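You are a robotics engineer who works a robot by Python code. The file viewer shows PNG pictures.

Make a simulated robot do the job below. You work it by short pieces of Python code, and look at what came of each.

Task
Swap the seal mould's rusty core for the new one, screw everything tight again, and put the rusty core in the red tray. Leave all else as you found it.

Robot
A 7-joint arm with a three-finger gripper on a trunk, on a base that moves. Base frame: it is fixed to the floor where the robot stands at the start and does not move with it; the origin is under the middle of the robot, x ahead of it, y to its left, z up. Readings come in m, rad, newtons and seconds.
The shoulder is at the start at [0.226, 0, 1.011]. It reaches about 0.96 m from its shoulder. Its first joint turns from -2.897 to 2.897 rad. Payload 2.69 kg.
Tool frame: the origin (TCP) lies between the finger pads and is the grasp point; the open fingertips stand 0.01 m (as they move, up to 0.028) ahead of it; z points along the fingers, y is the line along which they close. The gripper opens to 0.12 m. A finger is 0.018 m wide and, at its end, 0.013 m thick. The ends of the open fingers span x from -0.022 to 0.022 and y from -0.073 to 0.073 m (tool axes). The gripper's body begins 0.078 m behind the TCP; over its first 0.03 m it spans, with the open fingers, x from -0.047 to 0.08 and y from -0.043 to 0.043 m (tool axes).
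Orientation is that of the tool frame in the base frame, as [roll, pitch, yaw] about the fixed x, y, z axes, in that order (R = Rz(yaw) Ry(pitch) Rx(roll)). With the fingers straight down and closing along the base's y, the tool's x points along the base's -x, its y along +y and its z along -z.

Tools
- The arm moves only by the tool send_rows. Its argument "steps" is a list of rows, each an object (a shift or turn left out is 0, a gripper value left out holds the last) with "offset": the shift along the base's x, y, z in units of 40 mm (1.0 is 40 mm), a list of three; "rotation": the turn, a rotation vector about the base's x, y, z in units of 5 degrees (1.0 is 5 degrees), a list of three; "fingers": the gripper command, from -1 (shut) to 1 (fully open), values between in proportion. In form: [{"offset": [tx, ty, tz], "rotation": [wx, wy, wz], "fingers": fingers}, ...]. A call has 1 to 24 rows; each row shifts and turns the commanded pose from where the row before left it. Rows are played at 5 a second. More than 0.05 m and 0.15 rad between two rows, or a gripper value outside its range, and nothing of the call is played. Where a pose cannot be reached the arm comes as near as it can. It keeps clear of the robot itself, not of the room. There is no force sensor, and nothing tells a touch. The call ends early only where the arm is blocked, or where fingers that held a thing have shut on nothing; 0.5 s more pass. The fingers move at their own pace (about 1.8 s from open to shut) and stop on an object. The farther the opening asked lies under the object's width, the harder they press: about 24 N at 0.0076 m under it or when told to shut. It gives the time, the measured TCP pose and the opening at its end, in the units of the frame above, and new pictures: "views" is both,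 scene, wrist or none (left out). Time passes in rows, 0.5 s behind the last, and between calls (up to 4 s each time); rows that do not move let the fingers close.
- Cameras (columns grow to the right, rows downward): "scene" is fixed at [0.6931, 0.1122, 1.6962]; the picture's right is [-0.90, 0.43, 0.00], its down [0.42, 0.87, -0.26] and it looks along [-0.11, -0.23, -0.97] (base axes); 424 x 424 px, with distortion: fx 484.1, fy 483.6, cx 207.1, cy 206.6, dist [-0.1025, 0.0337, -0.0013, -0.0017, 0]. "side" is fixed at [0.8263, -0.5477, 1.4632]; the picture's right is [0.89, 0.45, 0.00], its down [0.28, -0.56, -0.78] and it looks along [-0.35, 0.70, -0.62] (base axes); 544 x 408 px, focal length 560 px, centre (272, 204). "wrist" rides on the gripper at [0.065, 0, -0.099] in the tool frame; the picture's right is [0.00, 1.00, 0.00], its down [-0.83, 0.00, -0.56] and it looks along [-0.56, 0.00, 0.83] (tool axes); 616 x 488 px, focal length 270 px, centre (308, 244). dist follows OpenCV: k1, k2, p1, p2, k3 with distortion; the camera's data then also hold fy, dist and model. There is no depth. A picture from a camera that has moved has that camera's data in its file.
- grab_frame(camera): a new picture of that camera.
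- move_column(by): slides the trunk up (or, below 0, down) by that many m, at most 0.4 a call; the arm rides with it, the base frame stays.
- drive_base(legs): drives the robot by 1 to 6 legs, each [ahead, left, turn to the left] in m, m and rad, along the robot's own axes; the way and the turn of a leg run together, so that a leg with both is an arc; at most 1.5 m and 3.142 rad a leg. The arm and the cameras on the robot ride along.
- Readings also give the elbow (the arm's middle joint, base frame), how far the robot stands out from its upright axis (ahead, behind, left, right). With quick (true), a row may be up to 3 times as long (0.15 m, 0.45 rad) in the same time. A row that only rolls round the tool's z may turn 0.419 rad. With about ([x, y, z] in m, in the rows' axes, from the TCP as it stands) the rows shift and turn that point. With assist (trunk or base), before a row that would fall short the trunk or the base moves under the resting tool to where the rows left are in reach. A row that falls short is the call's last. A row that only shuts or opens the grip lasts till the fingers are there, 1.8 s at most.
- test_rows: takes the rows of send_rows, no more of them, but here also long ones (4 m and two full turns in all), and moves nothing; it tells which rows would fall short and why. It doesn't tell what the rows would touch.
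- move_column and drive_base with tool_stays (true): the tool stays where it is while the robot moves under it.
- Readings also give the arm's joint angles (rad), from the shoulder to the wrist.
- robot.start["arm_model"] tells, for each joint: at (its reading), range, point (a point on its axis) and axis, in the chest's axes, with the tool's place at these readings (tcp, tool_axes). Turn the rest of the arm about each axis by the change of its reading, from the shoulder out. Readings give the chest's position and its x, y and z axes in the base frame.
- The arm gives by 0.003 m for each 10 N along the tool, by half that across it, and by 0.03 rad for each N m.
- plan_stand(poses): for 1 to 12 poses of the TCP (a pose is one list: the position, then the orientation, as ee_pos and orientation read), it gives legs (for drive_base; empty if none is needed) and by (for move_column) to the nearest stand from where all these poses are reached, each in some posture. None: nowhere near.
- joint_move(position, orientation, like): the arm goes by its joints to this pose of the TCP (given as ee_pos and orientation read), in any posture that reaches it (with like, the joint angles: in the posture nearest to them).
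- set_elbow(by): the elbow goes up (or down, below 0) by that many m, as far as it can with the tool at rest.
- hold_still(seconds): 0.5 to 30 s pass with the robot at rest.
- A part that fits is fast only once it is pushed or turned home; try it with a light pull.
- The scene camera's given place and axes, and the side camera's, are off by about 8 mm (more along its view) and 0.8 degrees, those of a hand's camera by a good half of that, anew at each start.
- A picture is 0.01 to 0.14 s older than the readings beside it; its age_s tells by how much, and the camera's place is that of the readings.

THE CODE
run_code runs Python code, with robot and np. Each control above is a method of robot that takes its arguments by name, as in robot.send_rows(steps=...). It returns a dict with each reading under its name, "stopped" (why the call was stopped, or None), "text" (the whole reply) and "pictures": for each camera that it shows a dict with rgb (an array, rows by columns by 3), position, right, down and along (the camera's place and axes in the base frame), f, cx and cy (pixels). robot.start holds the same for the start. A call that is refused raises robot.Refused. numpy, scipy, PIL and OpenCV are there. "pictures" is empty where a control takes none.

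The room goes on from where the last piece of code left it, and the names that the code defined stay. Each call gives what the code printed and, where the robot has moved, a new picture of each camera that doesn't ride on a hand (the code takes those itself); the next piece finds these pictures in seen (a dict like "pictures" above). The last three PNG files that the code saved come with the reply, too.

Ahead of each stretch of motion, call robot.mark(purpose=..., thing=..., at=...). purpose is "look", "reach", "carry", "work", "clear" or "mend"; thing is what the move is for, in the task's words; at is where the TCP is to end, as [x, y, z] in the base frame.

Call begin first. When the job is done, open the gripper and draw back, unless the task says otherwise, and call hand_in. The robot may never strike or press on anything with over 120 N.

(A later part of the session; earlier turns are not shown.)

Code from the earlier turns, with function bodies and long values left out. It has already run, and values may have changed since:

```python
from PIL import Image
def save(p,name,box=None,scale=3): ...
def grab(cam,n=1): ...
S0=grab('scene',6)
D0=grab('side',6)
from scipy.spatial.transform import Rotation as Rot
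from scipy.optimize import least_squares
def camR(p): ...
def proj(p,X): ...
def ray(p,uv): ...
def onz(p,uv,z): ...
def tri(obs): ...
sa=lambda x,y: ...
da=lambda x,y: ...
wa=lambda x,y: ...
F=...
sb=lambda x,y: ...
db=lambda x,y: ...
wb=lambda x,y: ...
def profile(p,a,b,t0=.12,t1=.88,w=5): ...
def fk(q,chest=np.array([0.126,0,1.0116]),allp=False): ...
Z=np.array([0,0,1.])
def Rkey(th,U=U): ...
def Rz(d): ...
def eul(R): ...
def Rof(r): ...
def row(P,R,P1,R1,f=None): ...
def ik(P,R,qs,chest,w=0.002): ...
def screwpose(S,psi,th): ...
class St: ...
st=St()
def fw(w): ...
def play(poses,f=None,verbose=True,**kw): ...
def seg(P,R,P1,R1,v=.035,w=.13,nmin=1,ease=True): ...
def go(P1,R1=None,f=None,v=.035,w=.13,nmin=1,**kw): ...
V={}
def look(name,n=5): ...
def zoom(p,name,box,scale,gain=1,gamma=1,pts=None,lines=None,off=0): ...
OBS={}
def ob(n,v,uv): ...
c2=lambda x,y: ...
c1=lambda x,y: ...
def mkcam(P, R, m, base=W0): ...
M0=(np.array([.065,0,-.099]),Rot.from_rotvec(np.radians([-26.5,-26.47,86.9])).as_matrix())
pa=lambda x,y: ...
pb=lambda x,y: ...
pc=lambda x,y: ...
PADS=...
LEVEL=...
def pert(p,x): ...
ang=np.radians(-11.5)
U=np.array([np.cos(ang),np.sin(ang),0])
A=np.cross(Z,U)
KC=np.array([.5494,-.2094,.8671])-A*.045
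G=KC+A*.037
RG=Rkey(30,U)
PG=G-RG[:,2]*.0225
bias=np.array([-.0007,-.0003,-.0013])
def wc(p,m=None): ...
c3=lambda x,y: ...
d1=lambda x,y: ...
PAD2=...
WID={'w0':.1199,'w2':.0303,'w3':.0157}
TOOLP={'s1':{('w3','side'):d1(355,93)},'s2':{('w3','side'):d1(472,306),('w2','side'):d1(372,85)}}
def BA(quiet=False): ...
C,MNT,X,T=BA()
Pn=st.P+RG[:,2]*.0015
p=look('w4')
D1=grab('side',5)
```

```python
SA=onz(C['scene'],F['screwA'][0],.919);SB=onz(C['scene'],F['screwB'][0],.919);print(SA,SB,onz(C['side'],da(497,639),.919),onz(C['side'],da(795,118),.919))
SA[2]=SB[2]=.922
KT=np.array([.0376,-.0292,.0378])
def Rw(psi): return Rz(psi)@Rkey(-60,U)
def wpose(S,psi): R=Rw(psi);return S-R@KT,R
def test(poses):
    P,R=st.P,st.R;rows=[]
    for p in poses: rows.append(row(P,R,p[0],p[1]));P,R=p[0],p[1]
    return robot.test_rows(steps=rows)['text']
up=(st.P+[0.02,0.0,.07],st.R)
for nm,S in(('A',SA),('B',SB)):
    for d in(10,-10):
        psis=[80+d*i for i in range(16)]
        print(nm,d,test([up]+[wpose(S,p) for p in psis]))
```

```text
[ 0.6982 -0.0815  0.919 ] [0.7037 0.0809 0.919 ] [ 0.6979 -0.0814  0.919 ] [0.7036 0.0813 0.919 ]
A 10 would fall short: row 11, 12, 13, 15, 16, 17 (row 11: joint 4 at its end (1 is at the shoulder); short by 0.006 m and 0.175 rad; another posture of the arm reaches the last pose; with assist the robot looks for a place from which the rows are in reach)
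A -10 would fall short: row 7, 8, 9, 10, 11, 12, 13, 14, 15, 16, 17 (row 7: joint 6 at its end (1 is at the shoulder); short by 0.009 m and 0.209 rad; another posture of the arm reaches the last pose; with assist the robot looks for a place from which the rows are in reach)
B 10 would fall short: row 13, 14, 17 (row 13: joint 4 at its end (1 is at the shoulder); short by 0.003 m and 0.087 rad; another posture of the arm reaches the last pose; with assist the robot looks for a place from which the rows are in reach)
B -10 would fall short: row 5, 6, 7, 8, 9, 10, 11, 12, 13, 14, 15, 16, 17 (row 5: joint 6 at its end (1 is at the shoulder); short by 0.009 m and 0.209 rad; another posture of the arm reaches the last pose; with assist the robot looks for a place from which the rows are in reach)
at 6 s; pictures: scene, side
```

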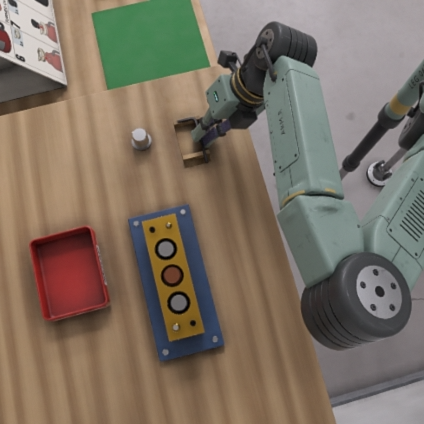

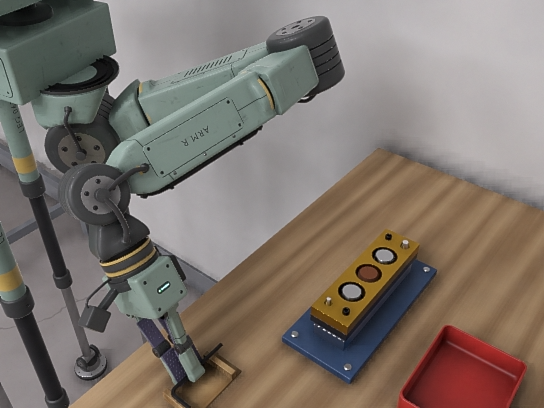

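```python
def slerp(Ra,Rb,t): return Rot.from_rotvec(Rot.from_matrix(Rb@Ra.T).as_rotvec()*t).as_matrix()@Ra
def path(wps,v=.035,w=.13,ease=True):
    """through waypoints [(P,R)], corners rounded, from the present command"""
    pts=[(st.P,st.R)]+[(np.array(p[0],float),p[1]) for p in wps]
    d=[max(np.linalg.norm(b[0]-a[0])/v,np.linalg.norm(Rot.from_matrix(b[1]@a[1].T).as_rotvec())/w,1e-6) for a,b in zip(pts,pts[1:])]
    cs=np.r_[0,np.cumsum(d)];n=int(np.ceil(cs[-1]+(1 if ease else 0)));wts=np.ones(n)
    if ease:wts[0]=wts[-1]=.5
    out=[]
    for s in np.cumsum(wts)/wts.sum()*cs[-1]:
        i=min(np.searchsorted(cs,s,'right')-1,len(d)-1);t=(s-cs[i])/d[i]
        out.append((pts[i][0]+(pts[i+1][0]-pts[i][0])*t,slerp(pts[i][1],pts[i+1][1],t)))
    return out
Rm=slerp(RG,Rw(70),.5);Pm=SA+Z*.018-Rm@KT
print(Pm,Rm[:,2],[(Pm+Rm@np.array([x,y,.028]))[2] for x in(-.022,.022) for y in(-.016,.016)],(Pm+Rm@np.array([-.055,0,.021])))
cm=mkcam(Pm,Rm,MNT);print(cm['position'],proj(cm,[SA,SB]))
robot.mark(purpose='carry',thing='hex key',at=list(wpose(SA,70)[0]))
play(path([(st.P+[.006,0,.03],RG),(st.P+[.04,.03,.075],slerp(RG,Rm,.25)),(Pm+[-.025,-.02,.008],slerp(RG,Rm,.85)),(Pm,Rm)]))
p=look('w5')
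zoom(p,'a.png',(0,0,616,400),2.5)
u,v=proj(wc(p),SA)[0].astype(int)
zoom(p,'b.png',(u-30,v-30,u+30,v+30),16,gain=4)
```

```text
[ 0.6623 -0.0451  0.9729] [-0.1384 -0.3307 -0.9335] [np.float64(0.937143826101859), np.float64(0.9451482406225491), np.float64(0.9484439746866511), np.float64(0.9564483892073412)] [ 0.6382 -0.0033  0.9392]
[ 0.7021 -0.0645  1.0847] [[248.7504 126.5034]
 [171.6666 369.9169]]
t 8.8 pos [0.6613, -0.0456, 0.9716] err mm [-1.  -0.5 -1.3] deg [-0.37 -0.05 -0.05] w 0.0056 q [-0.948, 1.641, 1.159, 1.801, 1.07, 1.754, 0.204] stop None
w5 cam in tool [ 0.0655 -0.0003 -0.1014] [-26.5371 -26.3868  86.9336]
at 9 s; pictures: scene, side, a.png, b.png
```

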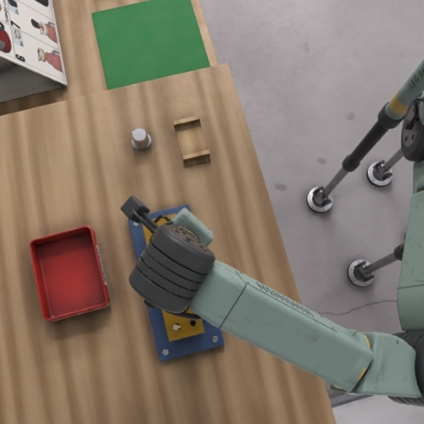

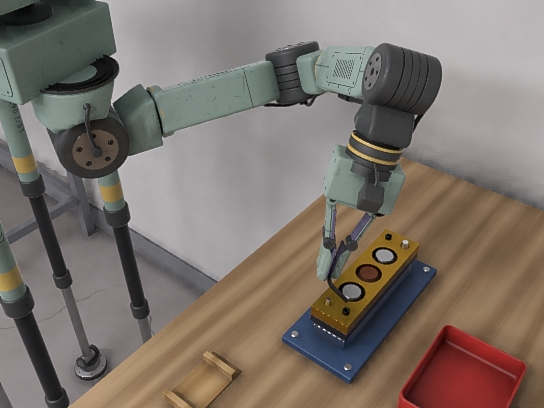

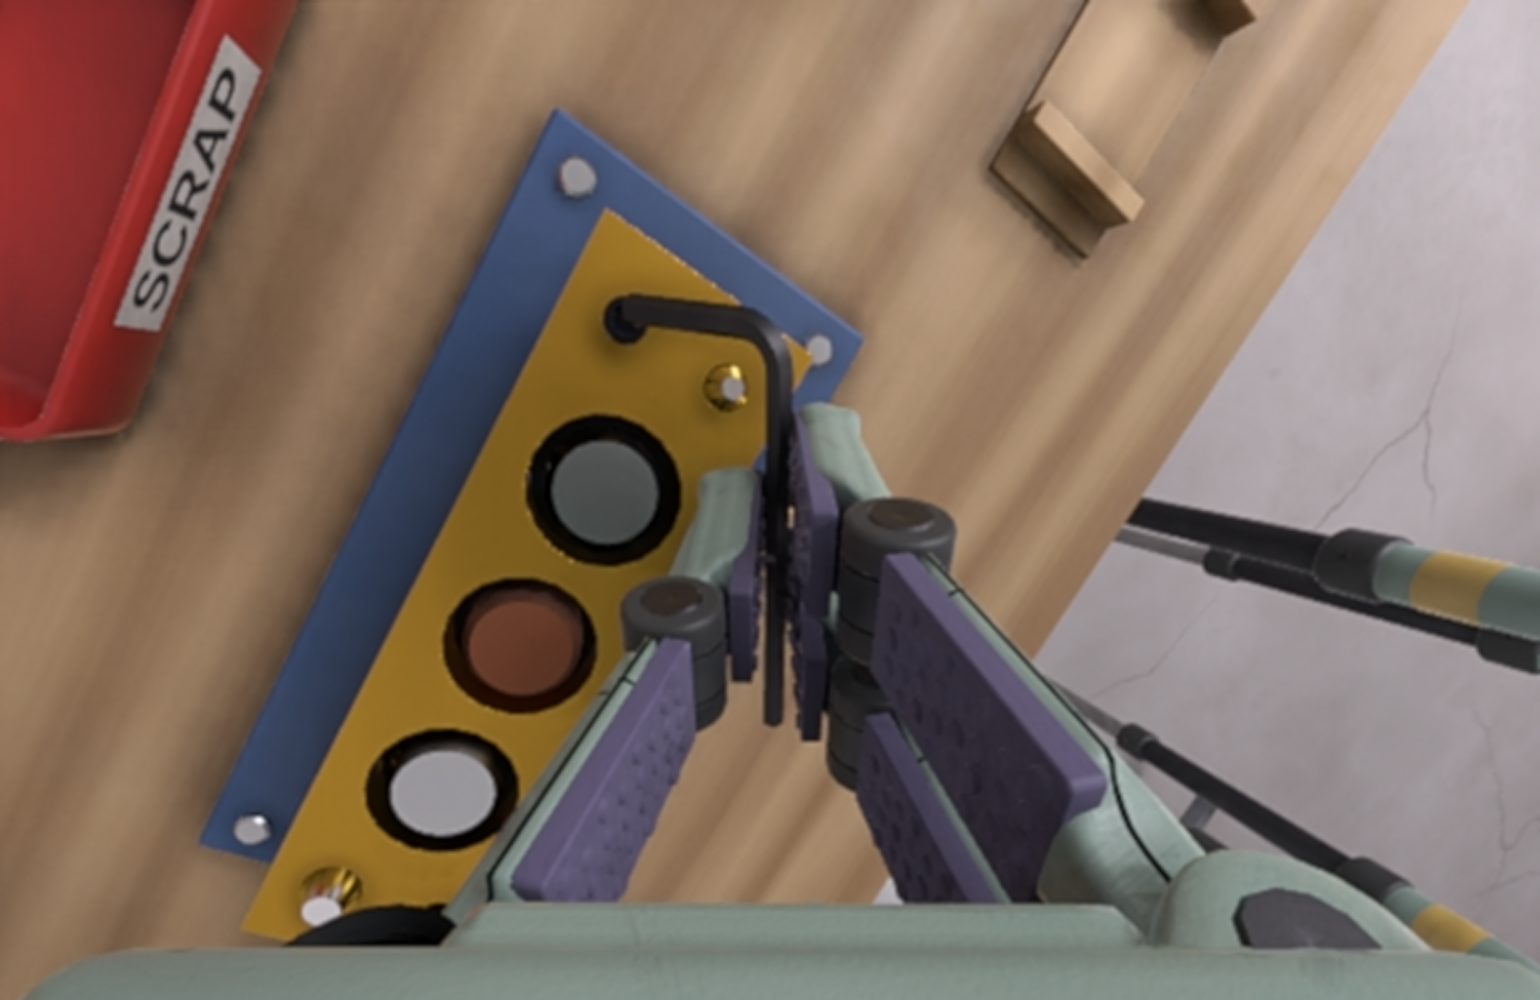

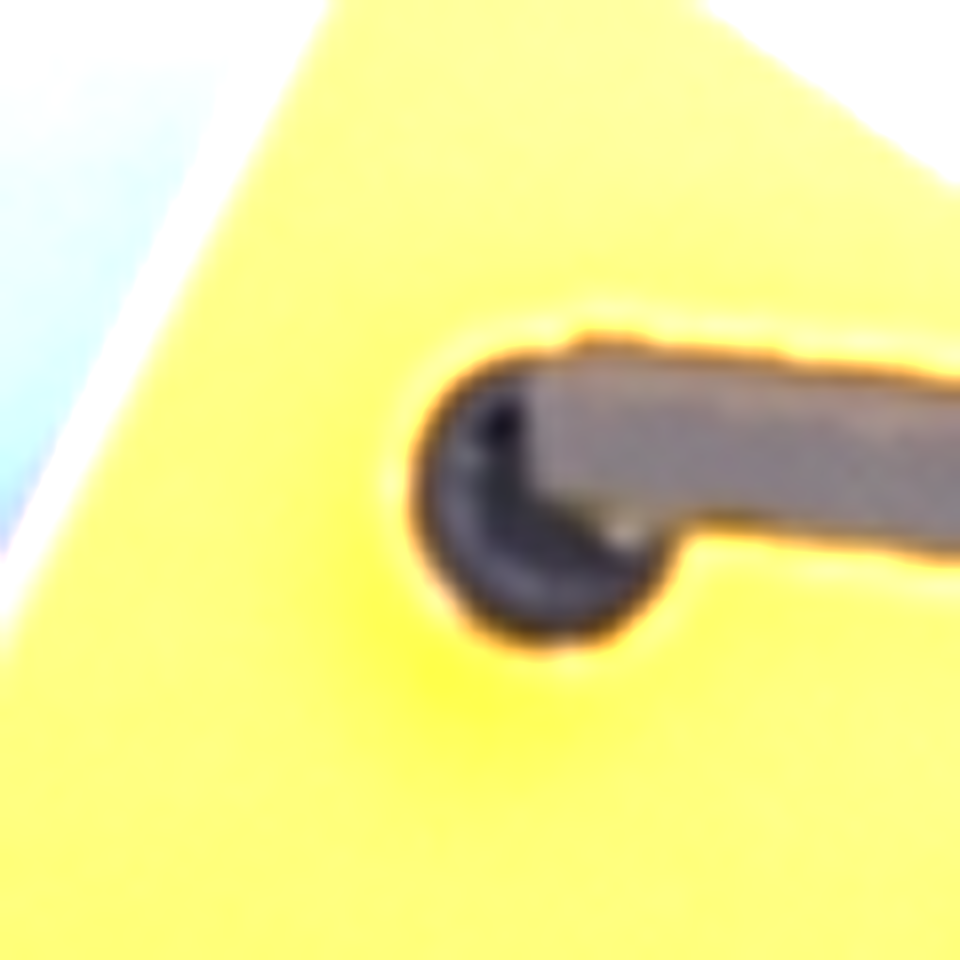

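```python
p=look('w5',25)
g=dict(p);g['flt']=np.repeat(p['flt'].mean(2,keepdims=True),3,2)
a=zoom(g,None,(236,113,270,142),24,gain=8,off=5)
g['flt']=np.repeat(p['flt'][:,:,2:],3,2)
b=zoom(g,None,(236,113,270,142),24,gain=8,off=5)
Image.fromarray(np.hstack([a,b])).save('a.png')
zoom(p,'b.png',(185,35,355,235),7,gain=1.2)
zoom(p,'c.png',(70,215,250,385),7,gain=1.2)
```

```text
w5 cam in tool [ 0.0655 -0.0003 -0.1014] [-26.5371 -26.3868  86.9336]
at 9 s; pictures: a.png, b.png, c.png
```

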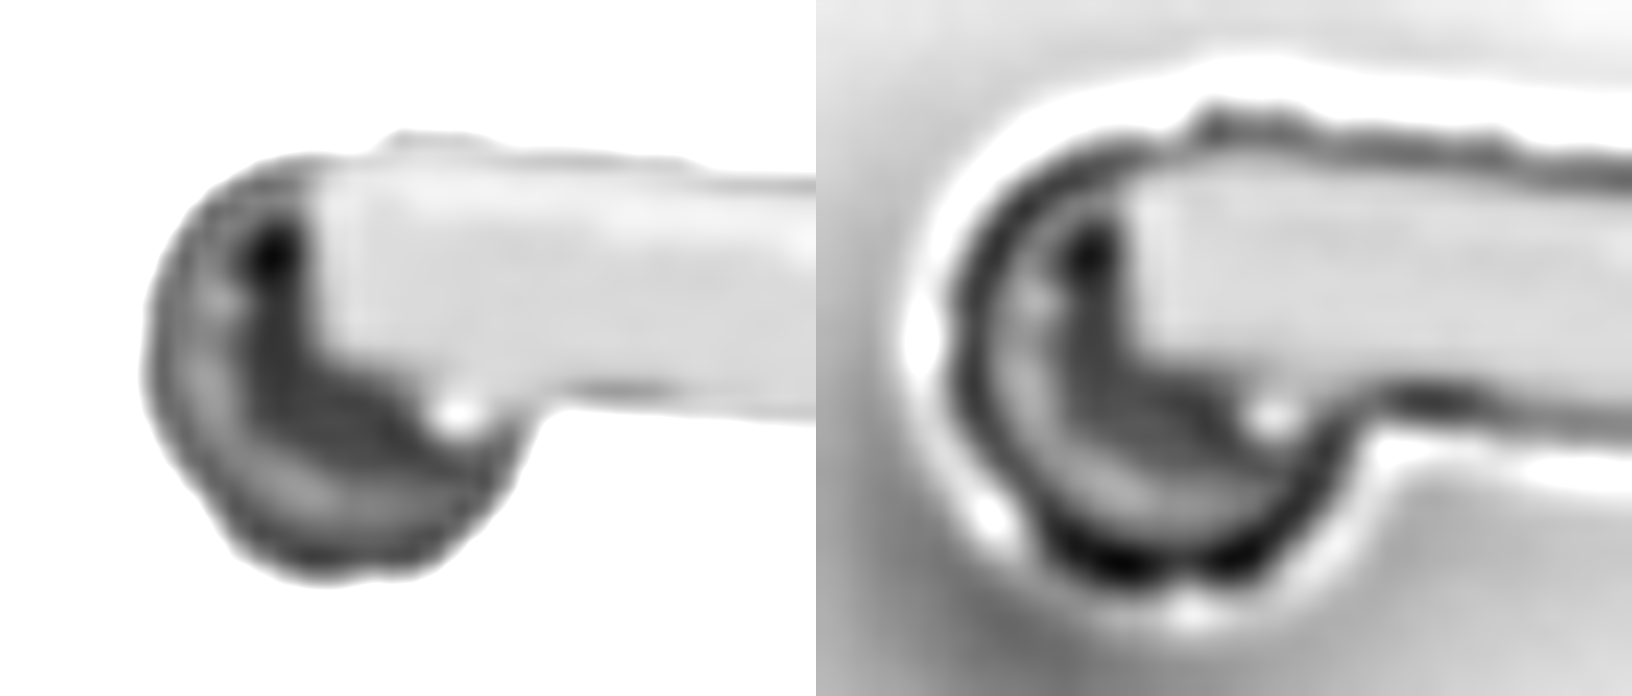

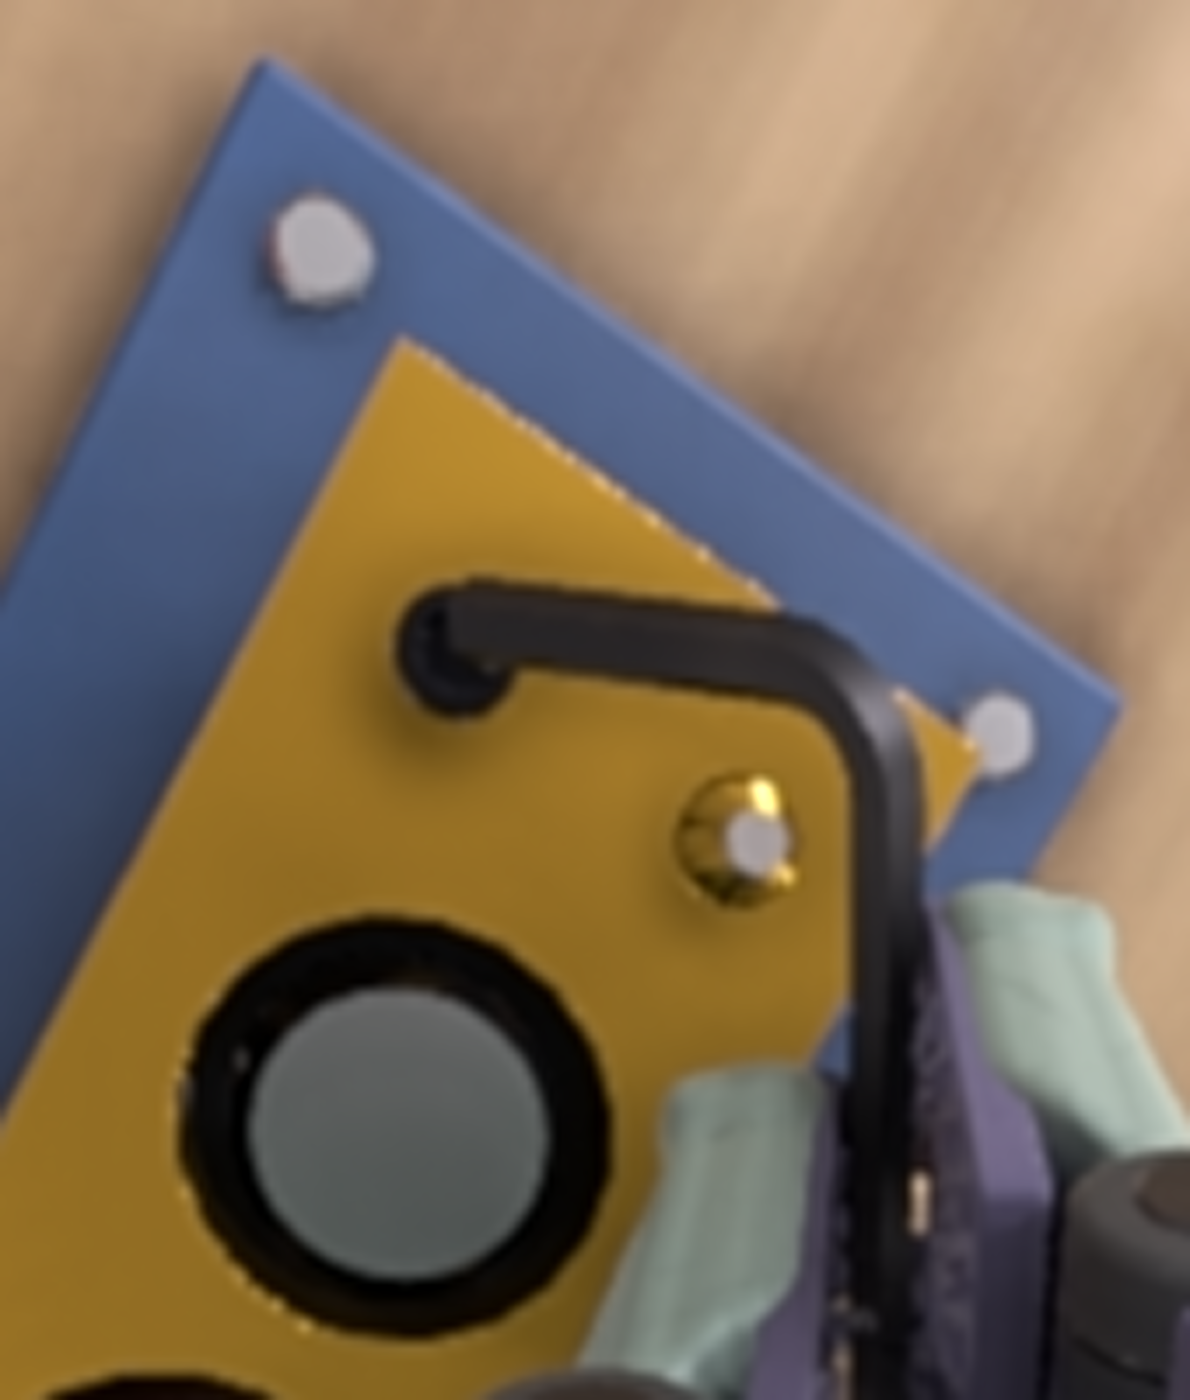

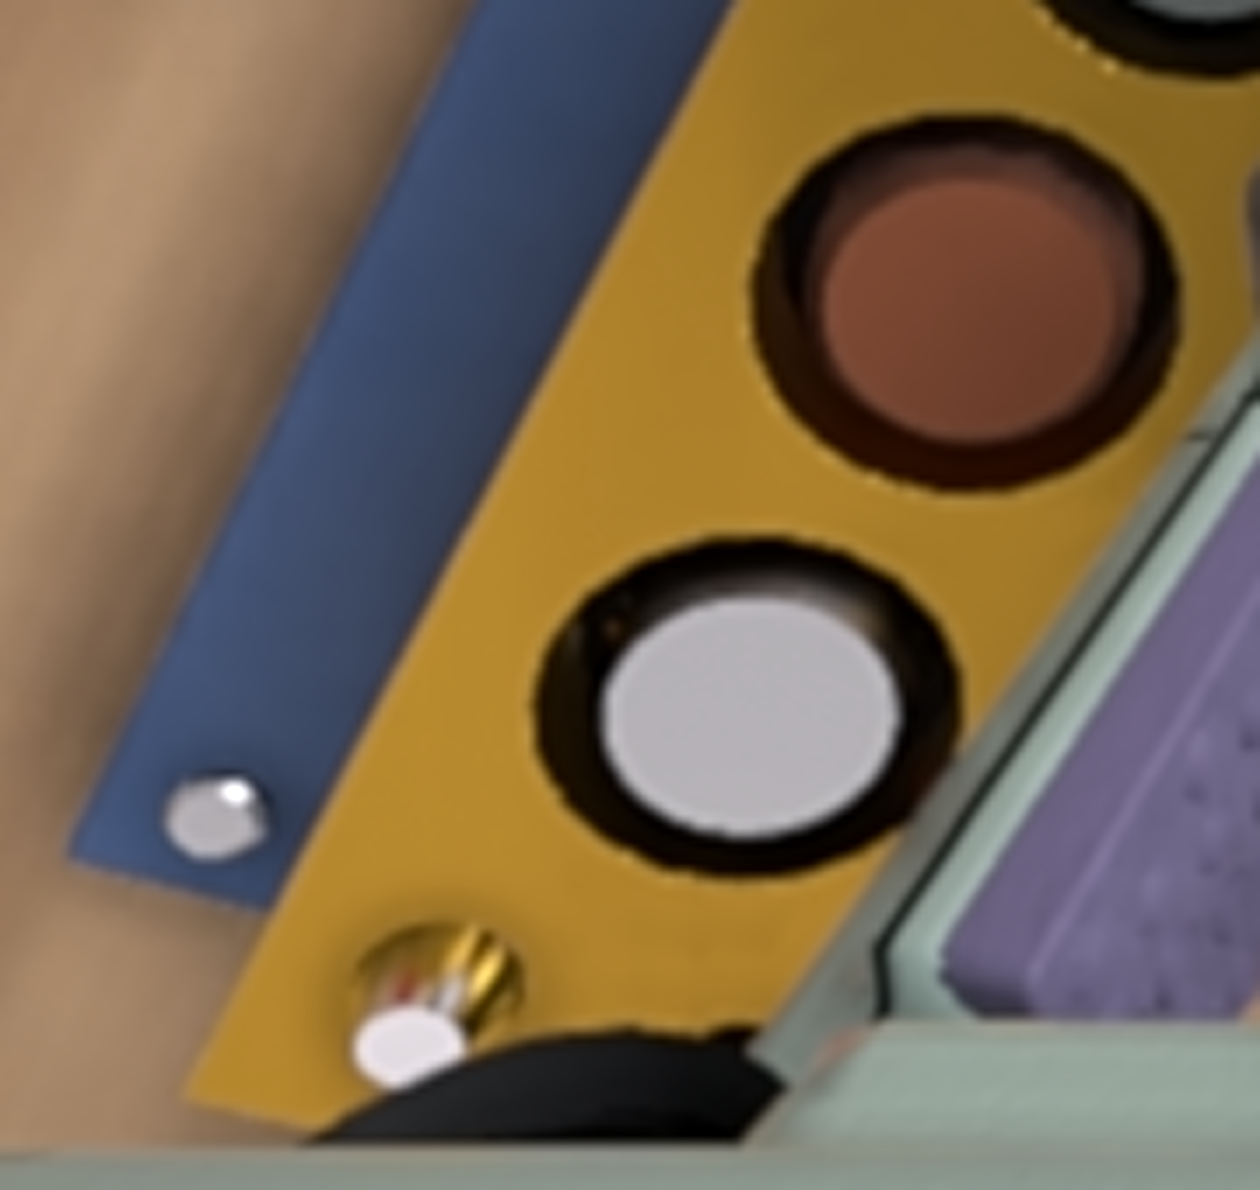

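```python
e1=lambda x,y:(185+x/7,35+y/7);e2=lambda x,y:(70+x/7,215+y/7)
for n,uv in dict(c1=e1(262,55),b1=e1(322,250),y1=e1(401,335),y2=e1(984,750),c2=e1(1128,704),b2=e1(999,734),pinA=e1(757,843),core1=e1(399,1137),core2=e2(970,314),core3=e2(751,720),pinB=e2(409,1048),y4=e2(180,1097),b4=e2(212,823),c4=e2(65,856)).items():ob(n,'w5',uv)
C,MNT,X,T=BA(True)
for n in X:
    if 'w5' in OBS[n]:print(n,X[n],{v:(proj(C[v],X[n])[0]-uv).round(1).tolist() for v,uv in OBS[n].items()})
print(onz(C['w5'],(236+345/24,113+365/24),.922))
c=onz(C['w5'],(236+345/24,113+365/24),.922)
for q in[(245,420),(350,478),(243,295)]:
    d=onz(C['w5'],(236+q[0]/24,113+q[1]/24),.922)-c;print(np.degrees(np.arctan2(d[1],d[0]))%60,np.linalg.norm(d))
a=zoom(V['w4'],None,(235,105,335,300),7,gain=1.6);b=zoom(V['w5'],None,(235,105,335,300),7,gain=1.6)
Image.fromarray(np.hstack([a,b])).save('a.png')
D1=grab('side',5);V['w5']['side']=D1;zoom(D1,'b.png',(295,215,395,335),10,gain=1.3)
```

```text
rms 0.7292142452517958 ['w0', 'w1', 'w2', 'w3', 'w5']
[[  1.25  -1.03 -15.2   -5.4    4.29  -8.95]
 [ -1.08  -2.3    2.19   7.81   3.16  -6.39]
 [ -3.72  -2.1   -4.86  -3.21   4.43  -4.37]
 [  0.07  -0.29   0.26  -0.04   0.02  -1.39]
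 [  1.66   1.79   0.29  -0.9   -0.    -0.  ]
 [ -0.35  -0.19  -0.47   0.17   0.85  -0.3 ]
 [ -0.04   0.09   0.37  -0.3    0.03   1.2 ]
 [ -0.34  -0.31   0.24   0.59  -0.25   0.2 ]
 [  0.24   0.91  -0.26   0.17  -0.03  -0.5 ]
 [  0.52  -0.24   0.13  -0.07   0.3    0.36]]
sd [[3.44 3.47 3.03 4.43 4.34 2.38]
 [3.04 2.16 2.55 3.16 3.87 2.67]
 [0.33 0.24 0.8  1.48 1.64 1.94]
 [0.11 0.09 0.19 0.65 0.65 0.31]
 [0.24 0.19 0.31 0.73 1.   1.  ]]
pinA [ 0.6706 -0.0764  0.9253] {'scene': [-0.1, 0.2], 'side': [-0.0, -0.0], 'w0': [0.0, -0.4], 'w5': [-0.1, -0.1]}
pinB [0.7282 0.0747 0.9252] {'scene': [0.3, -0.4], 'side': [-0.2, -0.1], 'w5': [-0.2, 0.0]}
core1 [ 0.6906 -0.0438  0.9181] {'scene': [-0.0, 0.1], 'side': [0.1, 0.2], 'w0': [-0.3, 0.2], 'w5': [0.1, 0.2]}
core2 [ 0.6993 -0.0008  0.9181] {'scene': [0.2, 0.2], 'side': [0.1, 0.2], 'w0': [-0.2, 0.5], 'w5': [0.2, 0.1]}
core3 [0.7083 0.0422 0.9181] {'scene': [0.1, -0.1], 'side': [-0.2, 0.2], 'w5': [-0.1, 0.1]}
y1 [ 0.7069 -0.1024  0.9167] {'scene': [-0.3, -0.1], 'side': [0.1, 0.0], 'w0': [0.4, -0.5], 'w5': [0.0, -0.0]}
y2 [ 0.6525 -0.0913  0.9167] {'scene': [-0.3, 0.1], 'side': [-0.2, -0.4], 'w0': [-0.1, -0.2], 'w1': [0.4, 0.1], 'w5': [-0.1, -0.2]}
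y4 [0.7466 0.0895 0.9166] {'scene': [0.0, -0.2], 'side': [0.2, -0.1], 'w5': [0.0, 0.0]}
b1 [ 0.7177 -0.1188  0.8631] {'scene': [0.0, -0.1], 'side': [-0.1, 0.2], 'w0': [-0.2, 0.1], 'w2': [0.2, 0.1], 'w1': [0.7, 0.5], 'w3': [-0.2, -0.1], 'w5': [-0.0, -0.1]}
b2 [ 0.6356 -0.102   0.8632] {'scene': [0.1, -0.0], 'side': [-0.2, 0.3], 'w0': [0.3, -0.1], 'w2': [-0.3, -0.3], 'w1': [0.6, 0.2], 'w5': [-0.1, -0.0]}
b4 [0.7632 0.1007 0.8631] {'scene': [0.2, 0.0], 'side': [0.3, -0.1], 'w5': [0.1, -0.1]}
c1 [ 0.7274 -0.1333  0.8593] {'scene': [-0.1, -0.1], 'side': [0.3, 0.2], 'w0': [0.4, -0.1], 'w2': [0.2, -1.4], 'w1': [-0.2, -0.1], 'w5': [0.0, 0.3]}
c2 [ 0.6204 -0.1117  0.8589] {'scene': [-0.1, 0.0], 'side': [-0.7, 0.1], 'w0': [0.1, 0.7], 'w2': [-1.0, 1.0], 'w1': [1.0, -0.3], 'w5': [0.1, -0.2]}
c4 [0.7778 0.1105 0.8591] {'scene': [-0.1, -0.1], 'side': [0.2, -0.1], 'w5': [0.1, -0.0]}
[ 0.6968 -0.0818  0.922 ]
47.509751601254315 0.0025996316790886952
48.88371871937373 0.0023803808740941947
46.92180524645283 0.0025832676474704525
side noise 1.083264484281472
at 9 s; pictures: a.png, b.png
```

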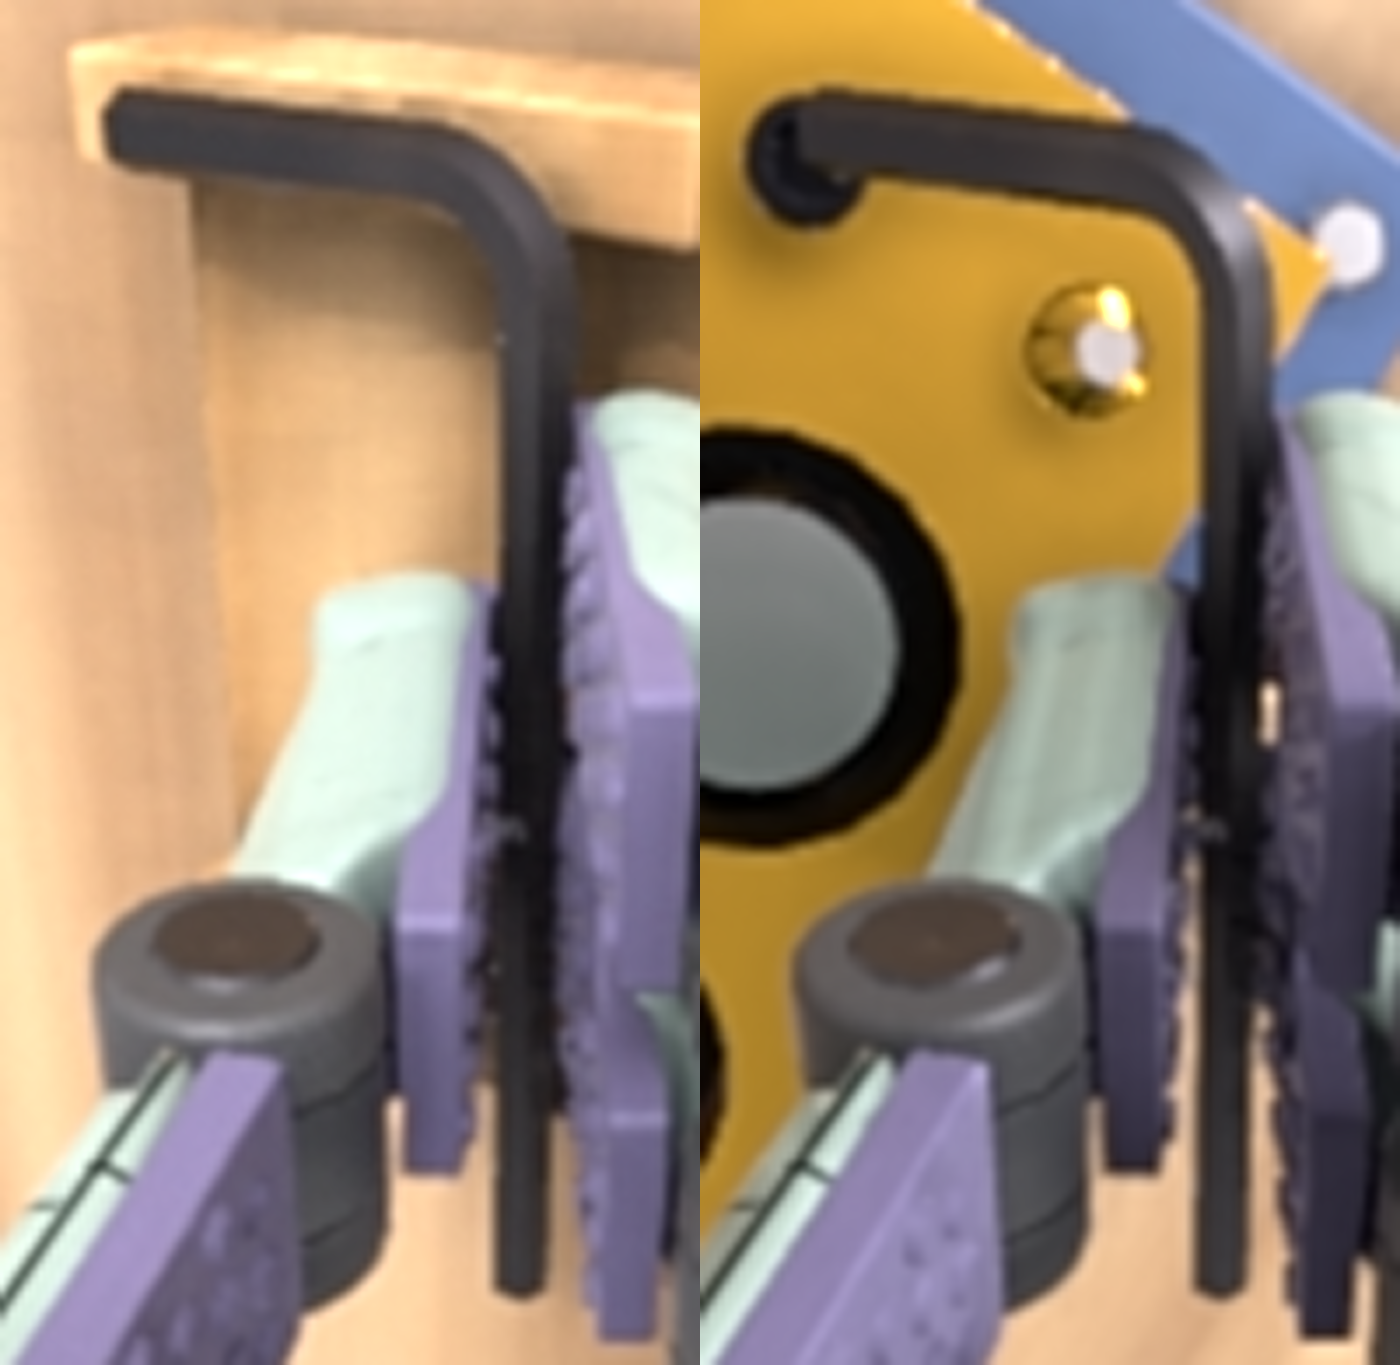

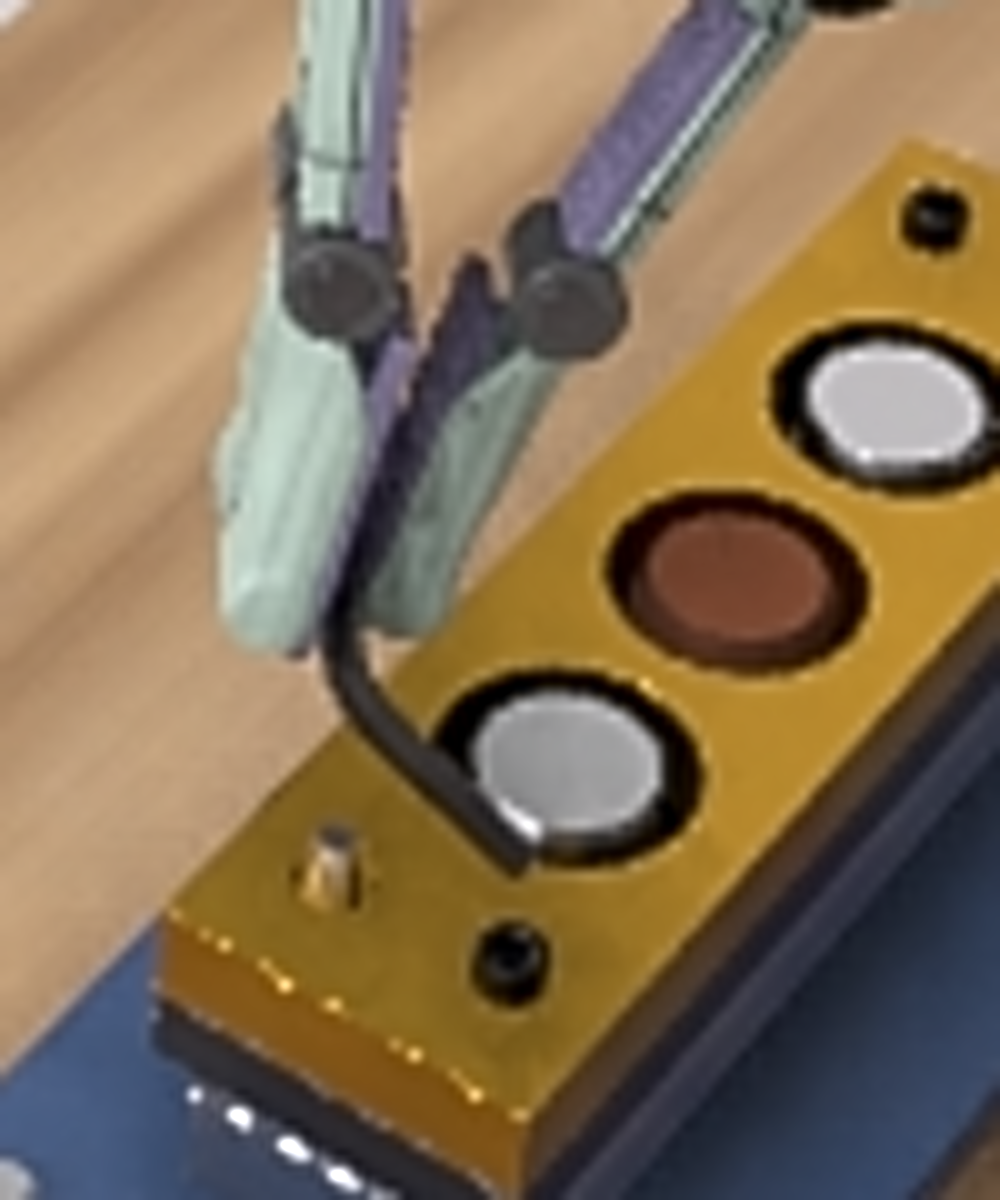

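```python
tipw=(235+105/7,105+126/7)
Xt,e=tri([(C['w5'],tipw),(C['side'],(295+52.8,215+86.3))]);print(Xt,e,T['w5'][1].T@(Xt-T['w5'][0]))
for n in('kdot','klong','kshort'):print(n,T['w3'][1].T@(X[n]-T['w3'][0]))
# mould frame
MC=X['core2'].copy();d=X['core3']-X['core1'];print(np.degrees(np.arctan2(-d[0],d[1])),np.linalg.norm(d));d=X['y4']-X['y1'];print(np.degrees(np.arctan2(-d[0],d[1])),np.linalg.norm(d))
ma=np.radians(-11.68);MU=np.array([np.cos(ma),np.sin(ma),0]);MA=np.cross(Z,MU);MR=np.array([MU,MA,Z]).T
MC[2]=X['y1'][2]
for n in ['pinA','pinB','y1','y2','y3','y4','b1','b2','b4','c1','c2','c4','c1b']:print(n,(X[n]-MC)@MR*1000)
for q in [onz(C['scene'],F['screwA'][0],.9197),onz(C['side'],da(497,639),.9197),c,onz(C['scene'],F['screwB'][0],.9197),onz(C['side'],da(795,118),.9197)]:print((q-MC)@MR*1000)
for d in(10,-10):
    print(test([wpose(SA,90+d*i) for i in range(10)]))
print(test([wpose(SA,30+10*i) for i in range(15)]))
```

```text
[ 0.6978 -0.0822  0.9392] [0.0003, 0.0003] [ 0.0375 -0.0293  0.0376]
kdot [-0.007  -0.0015  0.0201]
klong [-0.0544 -0.0003  0.0217]
kshort [ 0.0377 -0.0296  0.0385]
-11.626730726963594 0.08779541963392803
-11.676757781897214 0.1960424934116519
pinA [-12.7765 -79.8325   8.6025]
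pinB [13.0545 79.7865  8.4687]
y1 [ 28.0362 -98.0175   0.    ]
y2 [-27.4978 -98.096   -0.0288]
y3 [-27.4055  98.0161  -0.0434]
y4 [28.0251 98.025  -0.052 ]
b1 [  41.9056 -111.8667  -53.6306]
b2 [ -41.8679 -112.0165  -53.5387]
b4 [ 42.026  112.2863 -53.5594]
c1 [  54.3334 -124.1138  -57.3401]
c2 [ -54.828  -124.572   -57.7509]
c4 [ 54.3682 124.8369 -57.5647]
c1b [  54.0542 -123.6358  -66.8505]
[ 14.0952 -79.7832   3.0107]
[ 13.8119 -79.871    3.0107]
[ 14.0098 -79.8578   5.3107]
[-13.5712  79.7451   3.0107]
[-13.6823  80.0856   3.0107]
would fall short: row 9, 10 (row 9: joint 4 at its end (1 is at the shoulder); short by 0.006 m and 0.175 rad; the last pose is in reach with the trunk moved by -0.05 m; with assist the robot looks for a place from which the rows are in reach)
would fall short: row 7, 8, 9, 10 (row 7: joint 6 at its end (1 is at the shoulder); short by 0.009 m and 0.209 rad; no clear posture reaches the last pose from here; it does with the base 0.2 m ahead and 0.0 to the left; it does with the tool turned by [-0.105, -0.506, 0.0] rad about the base axes; with assist the robot looks for a place from which the rows are in reach)
would fall short: row 1, 2, 11, 15 (row 1: joint 2, 6 at its end (1 is at the shoulder); short by 0.007 m and 0.14 rad; the last pose is in reach with the trunk moved by -0.05 m; with assist the robot looks for a place from which the rows are in reach)
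at 9 s; pictures: scene, side
```

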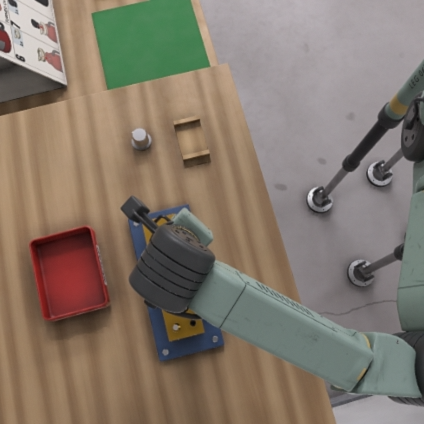

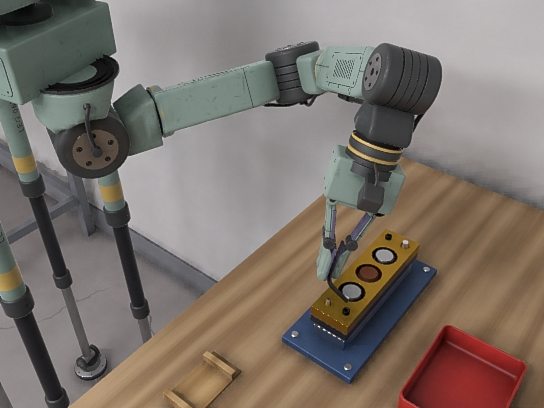

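```python
KT=np.array([.0376,-.0294,.0373])
SA=MC+MR@np.array([.01395,-.07985,.006]);SB=MC+MR@np.array([-.0136,.0799,.006])
def tipgo(tip,R1=None,v=.035,w=.13,nmin=1,via=(),**kw):
    R1=st.R if R1 is None else R1
    P=st.P;st.P=st.P+st.R@KT
    try: ps=path(list(via)+[(tip,R1)],v,w) if via else seg(st.P,st.R,tip,R1,v,w,nmin)
    finally: st.P=P
    return play([(p-R@KT,R) for p,R in ps],**kw)
bias=np.array([-.001,-.0004,-.0012])
robot.mark(purpose='carry',thing='hex key',at=list(wpose(SA,89.8)[0]))
tipgo(SA+Z*.004-bias,Rw(89.8))
p=look('w6',10);p['side']=grab('side',5);p['scene']=grab('scene',5)
zoom(p,'a.png',(0,0,616,400),2.5)
zoom(p,'b.png',(215,90,295,160),14,gain=2.2,pts=proj(wc(p),[SA,SA-Z*.006]))
zoom(p['side'],'c.png',(305,255,385,335),14,gain=1.6,pts=proj(C['side'],[SA,p['P']+p['R']@KT]))
```

```text
t 11.2 pos [0.6632, -0.0563, 0.9708] err mm [-1.3  0.2 -1.2] deg [-0.24 -0.18 -0.16] w 0.0056 q [-1.131, 1.414, 1.241, 1.785, 0.724, 1.421, -0.508] stop None
w6 cam in tool [ 0.066   0.0009 -0.0995] [-26.5641 -26.4553  86.7847]
side noise 1.0826029445051653
scene noise 1.0821676523558938
at 11 s; pictures: scene, side, a.png, b.png, c.png
```

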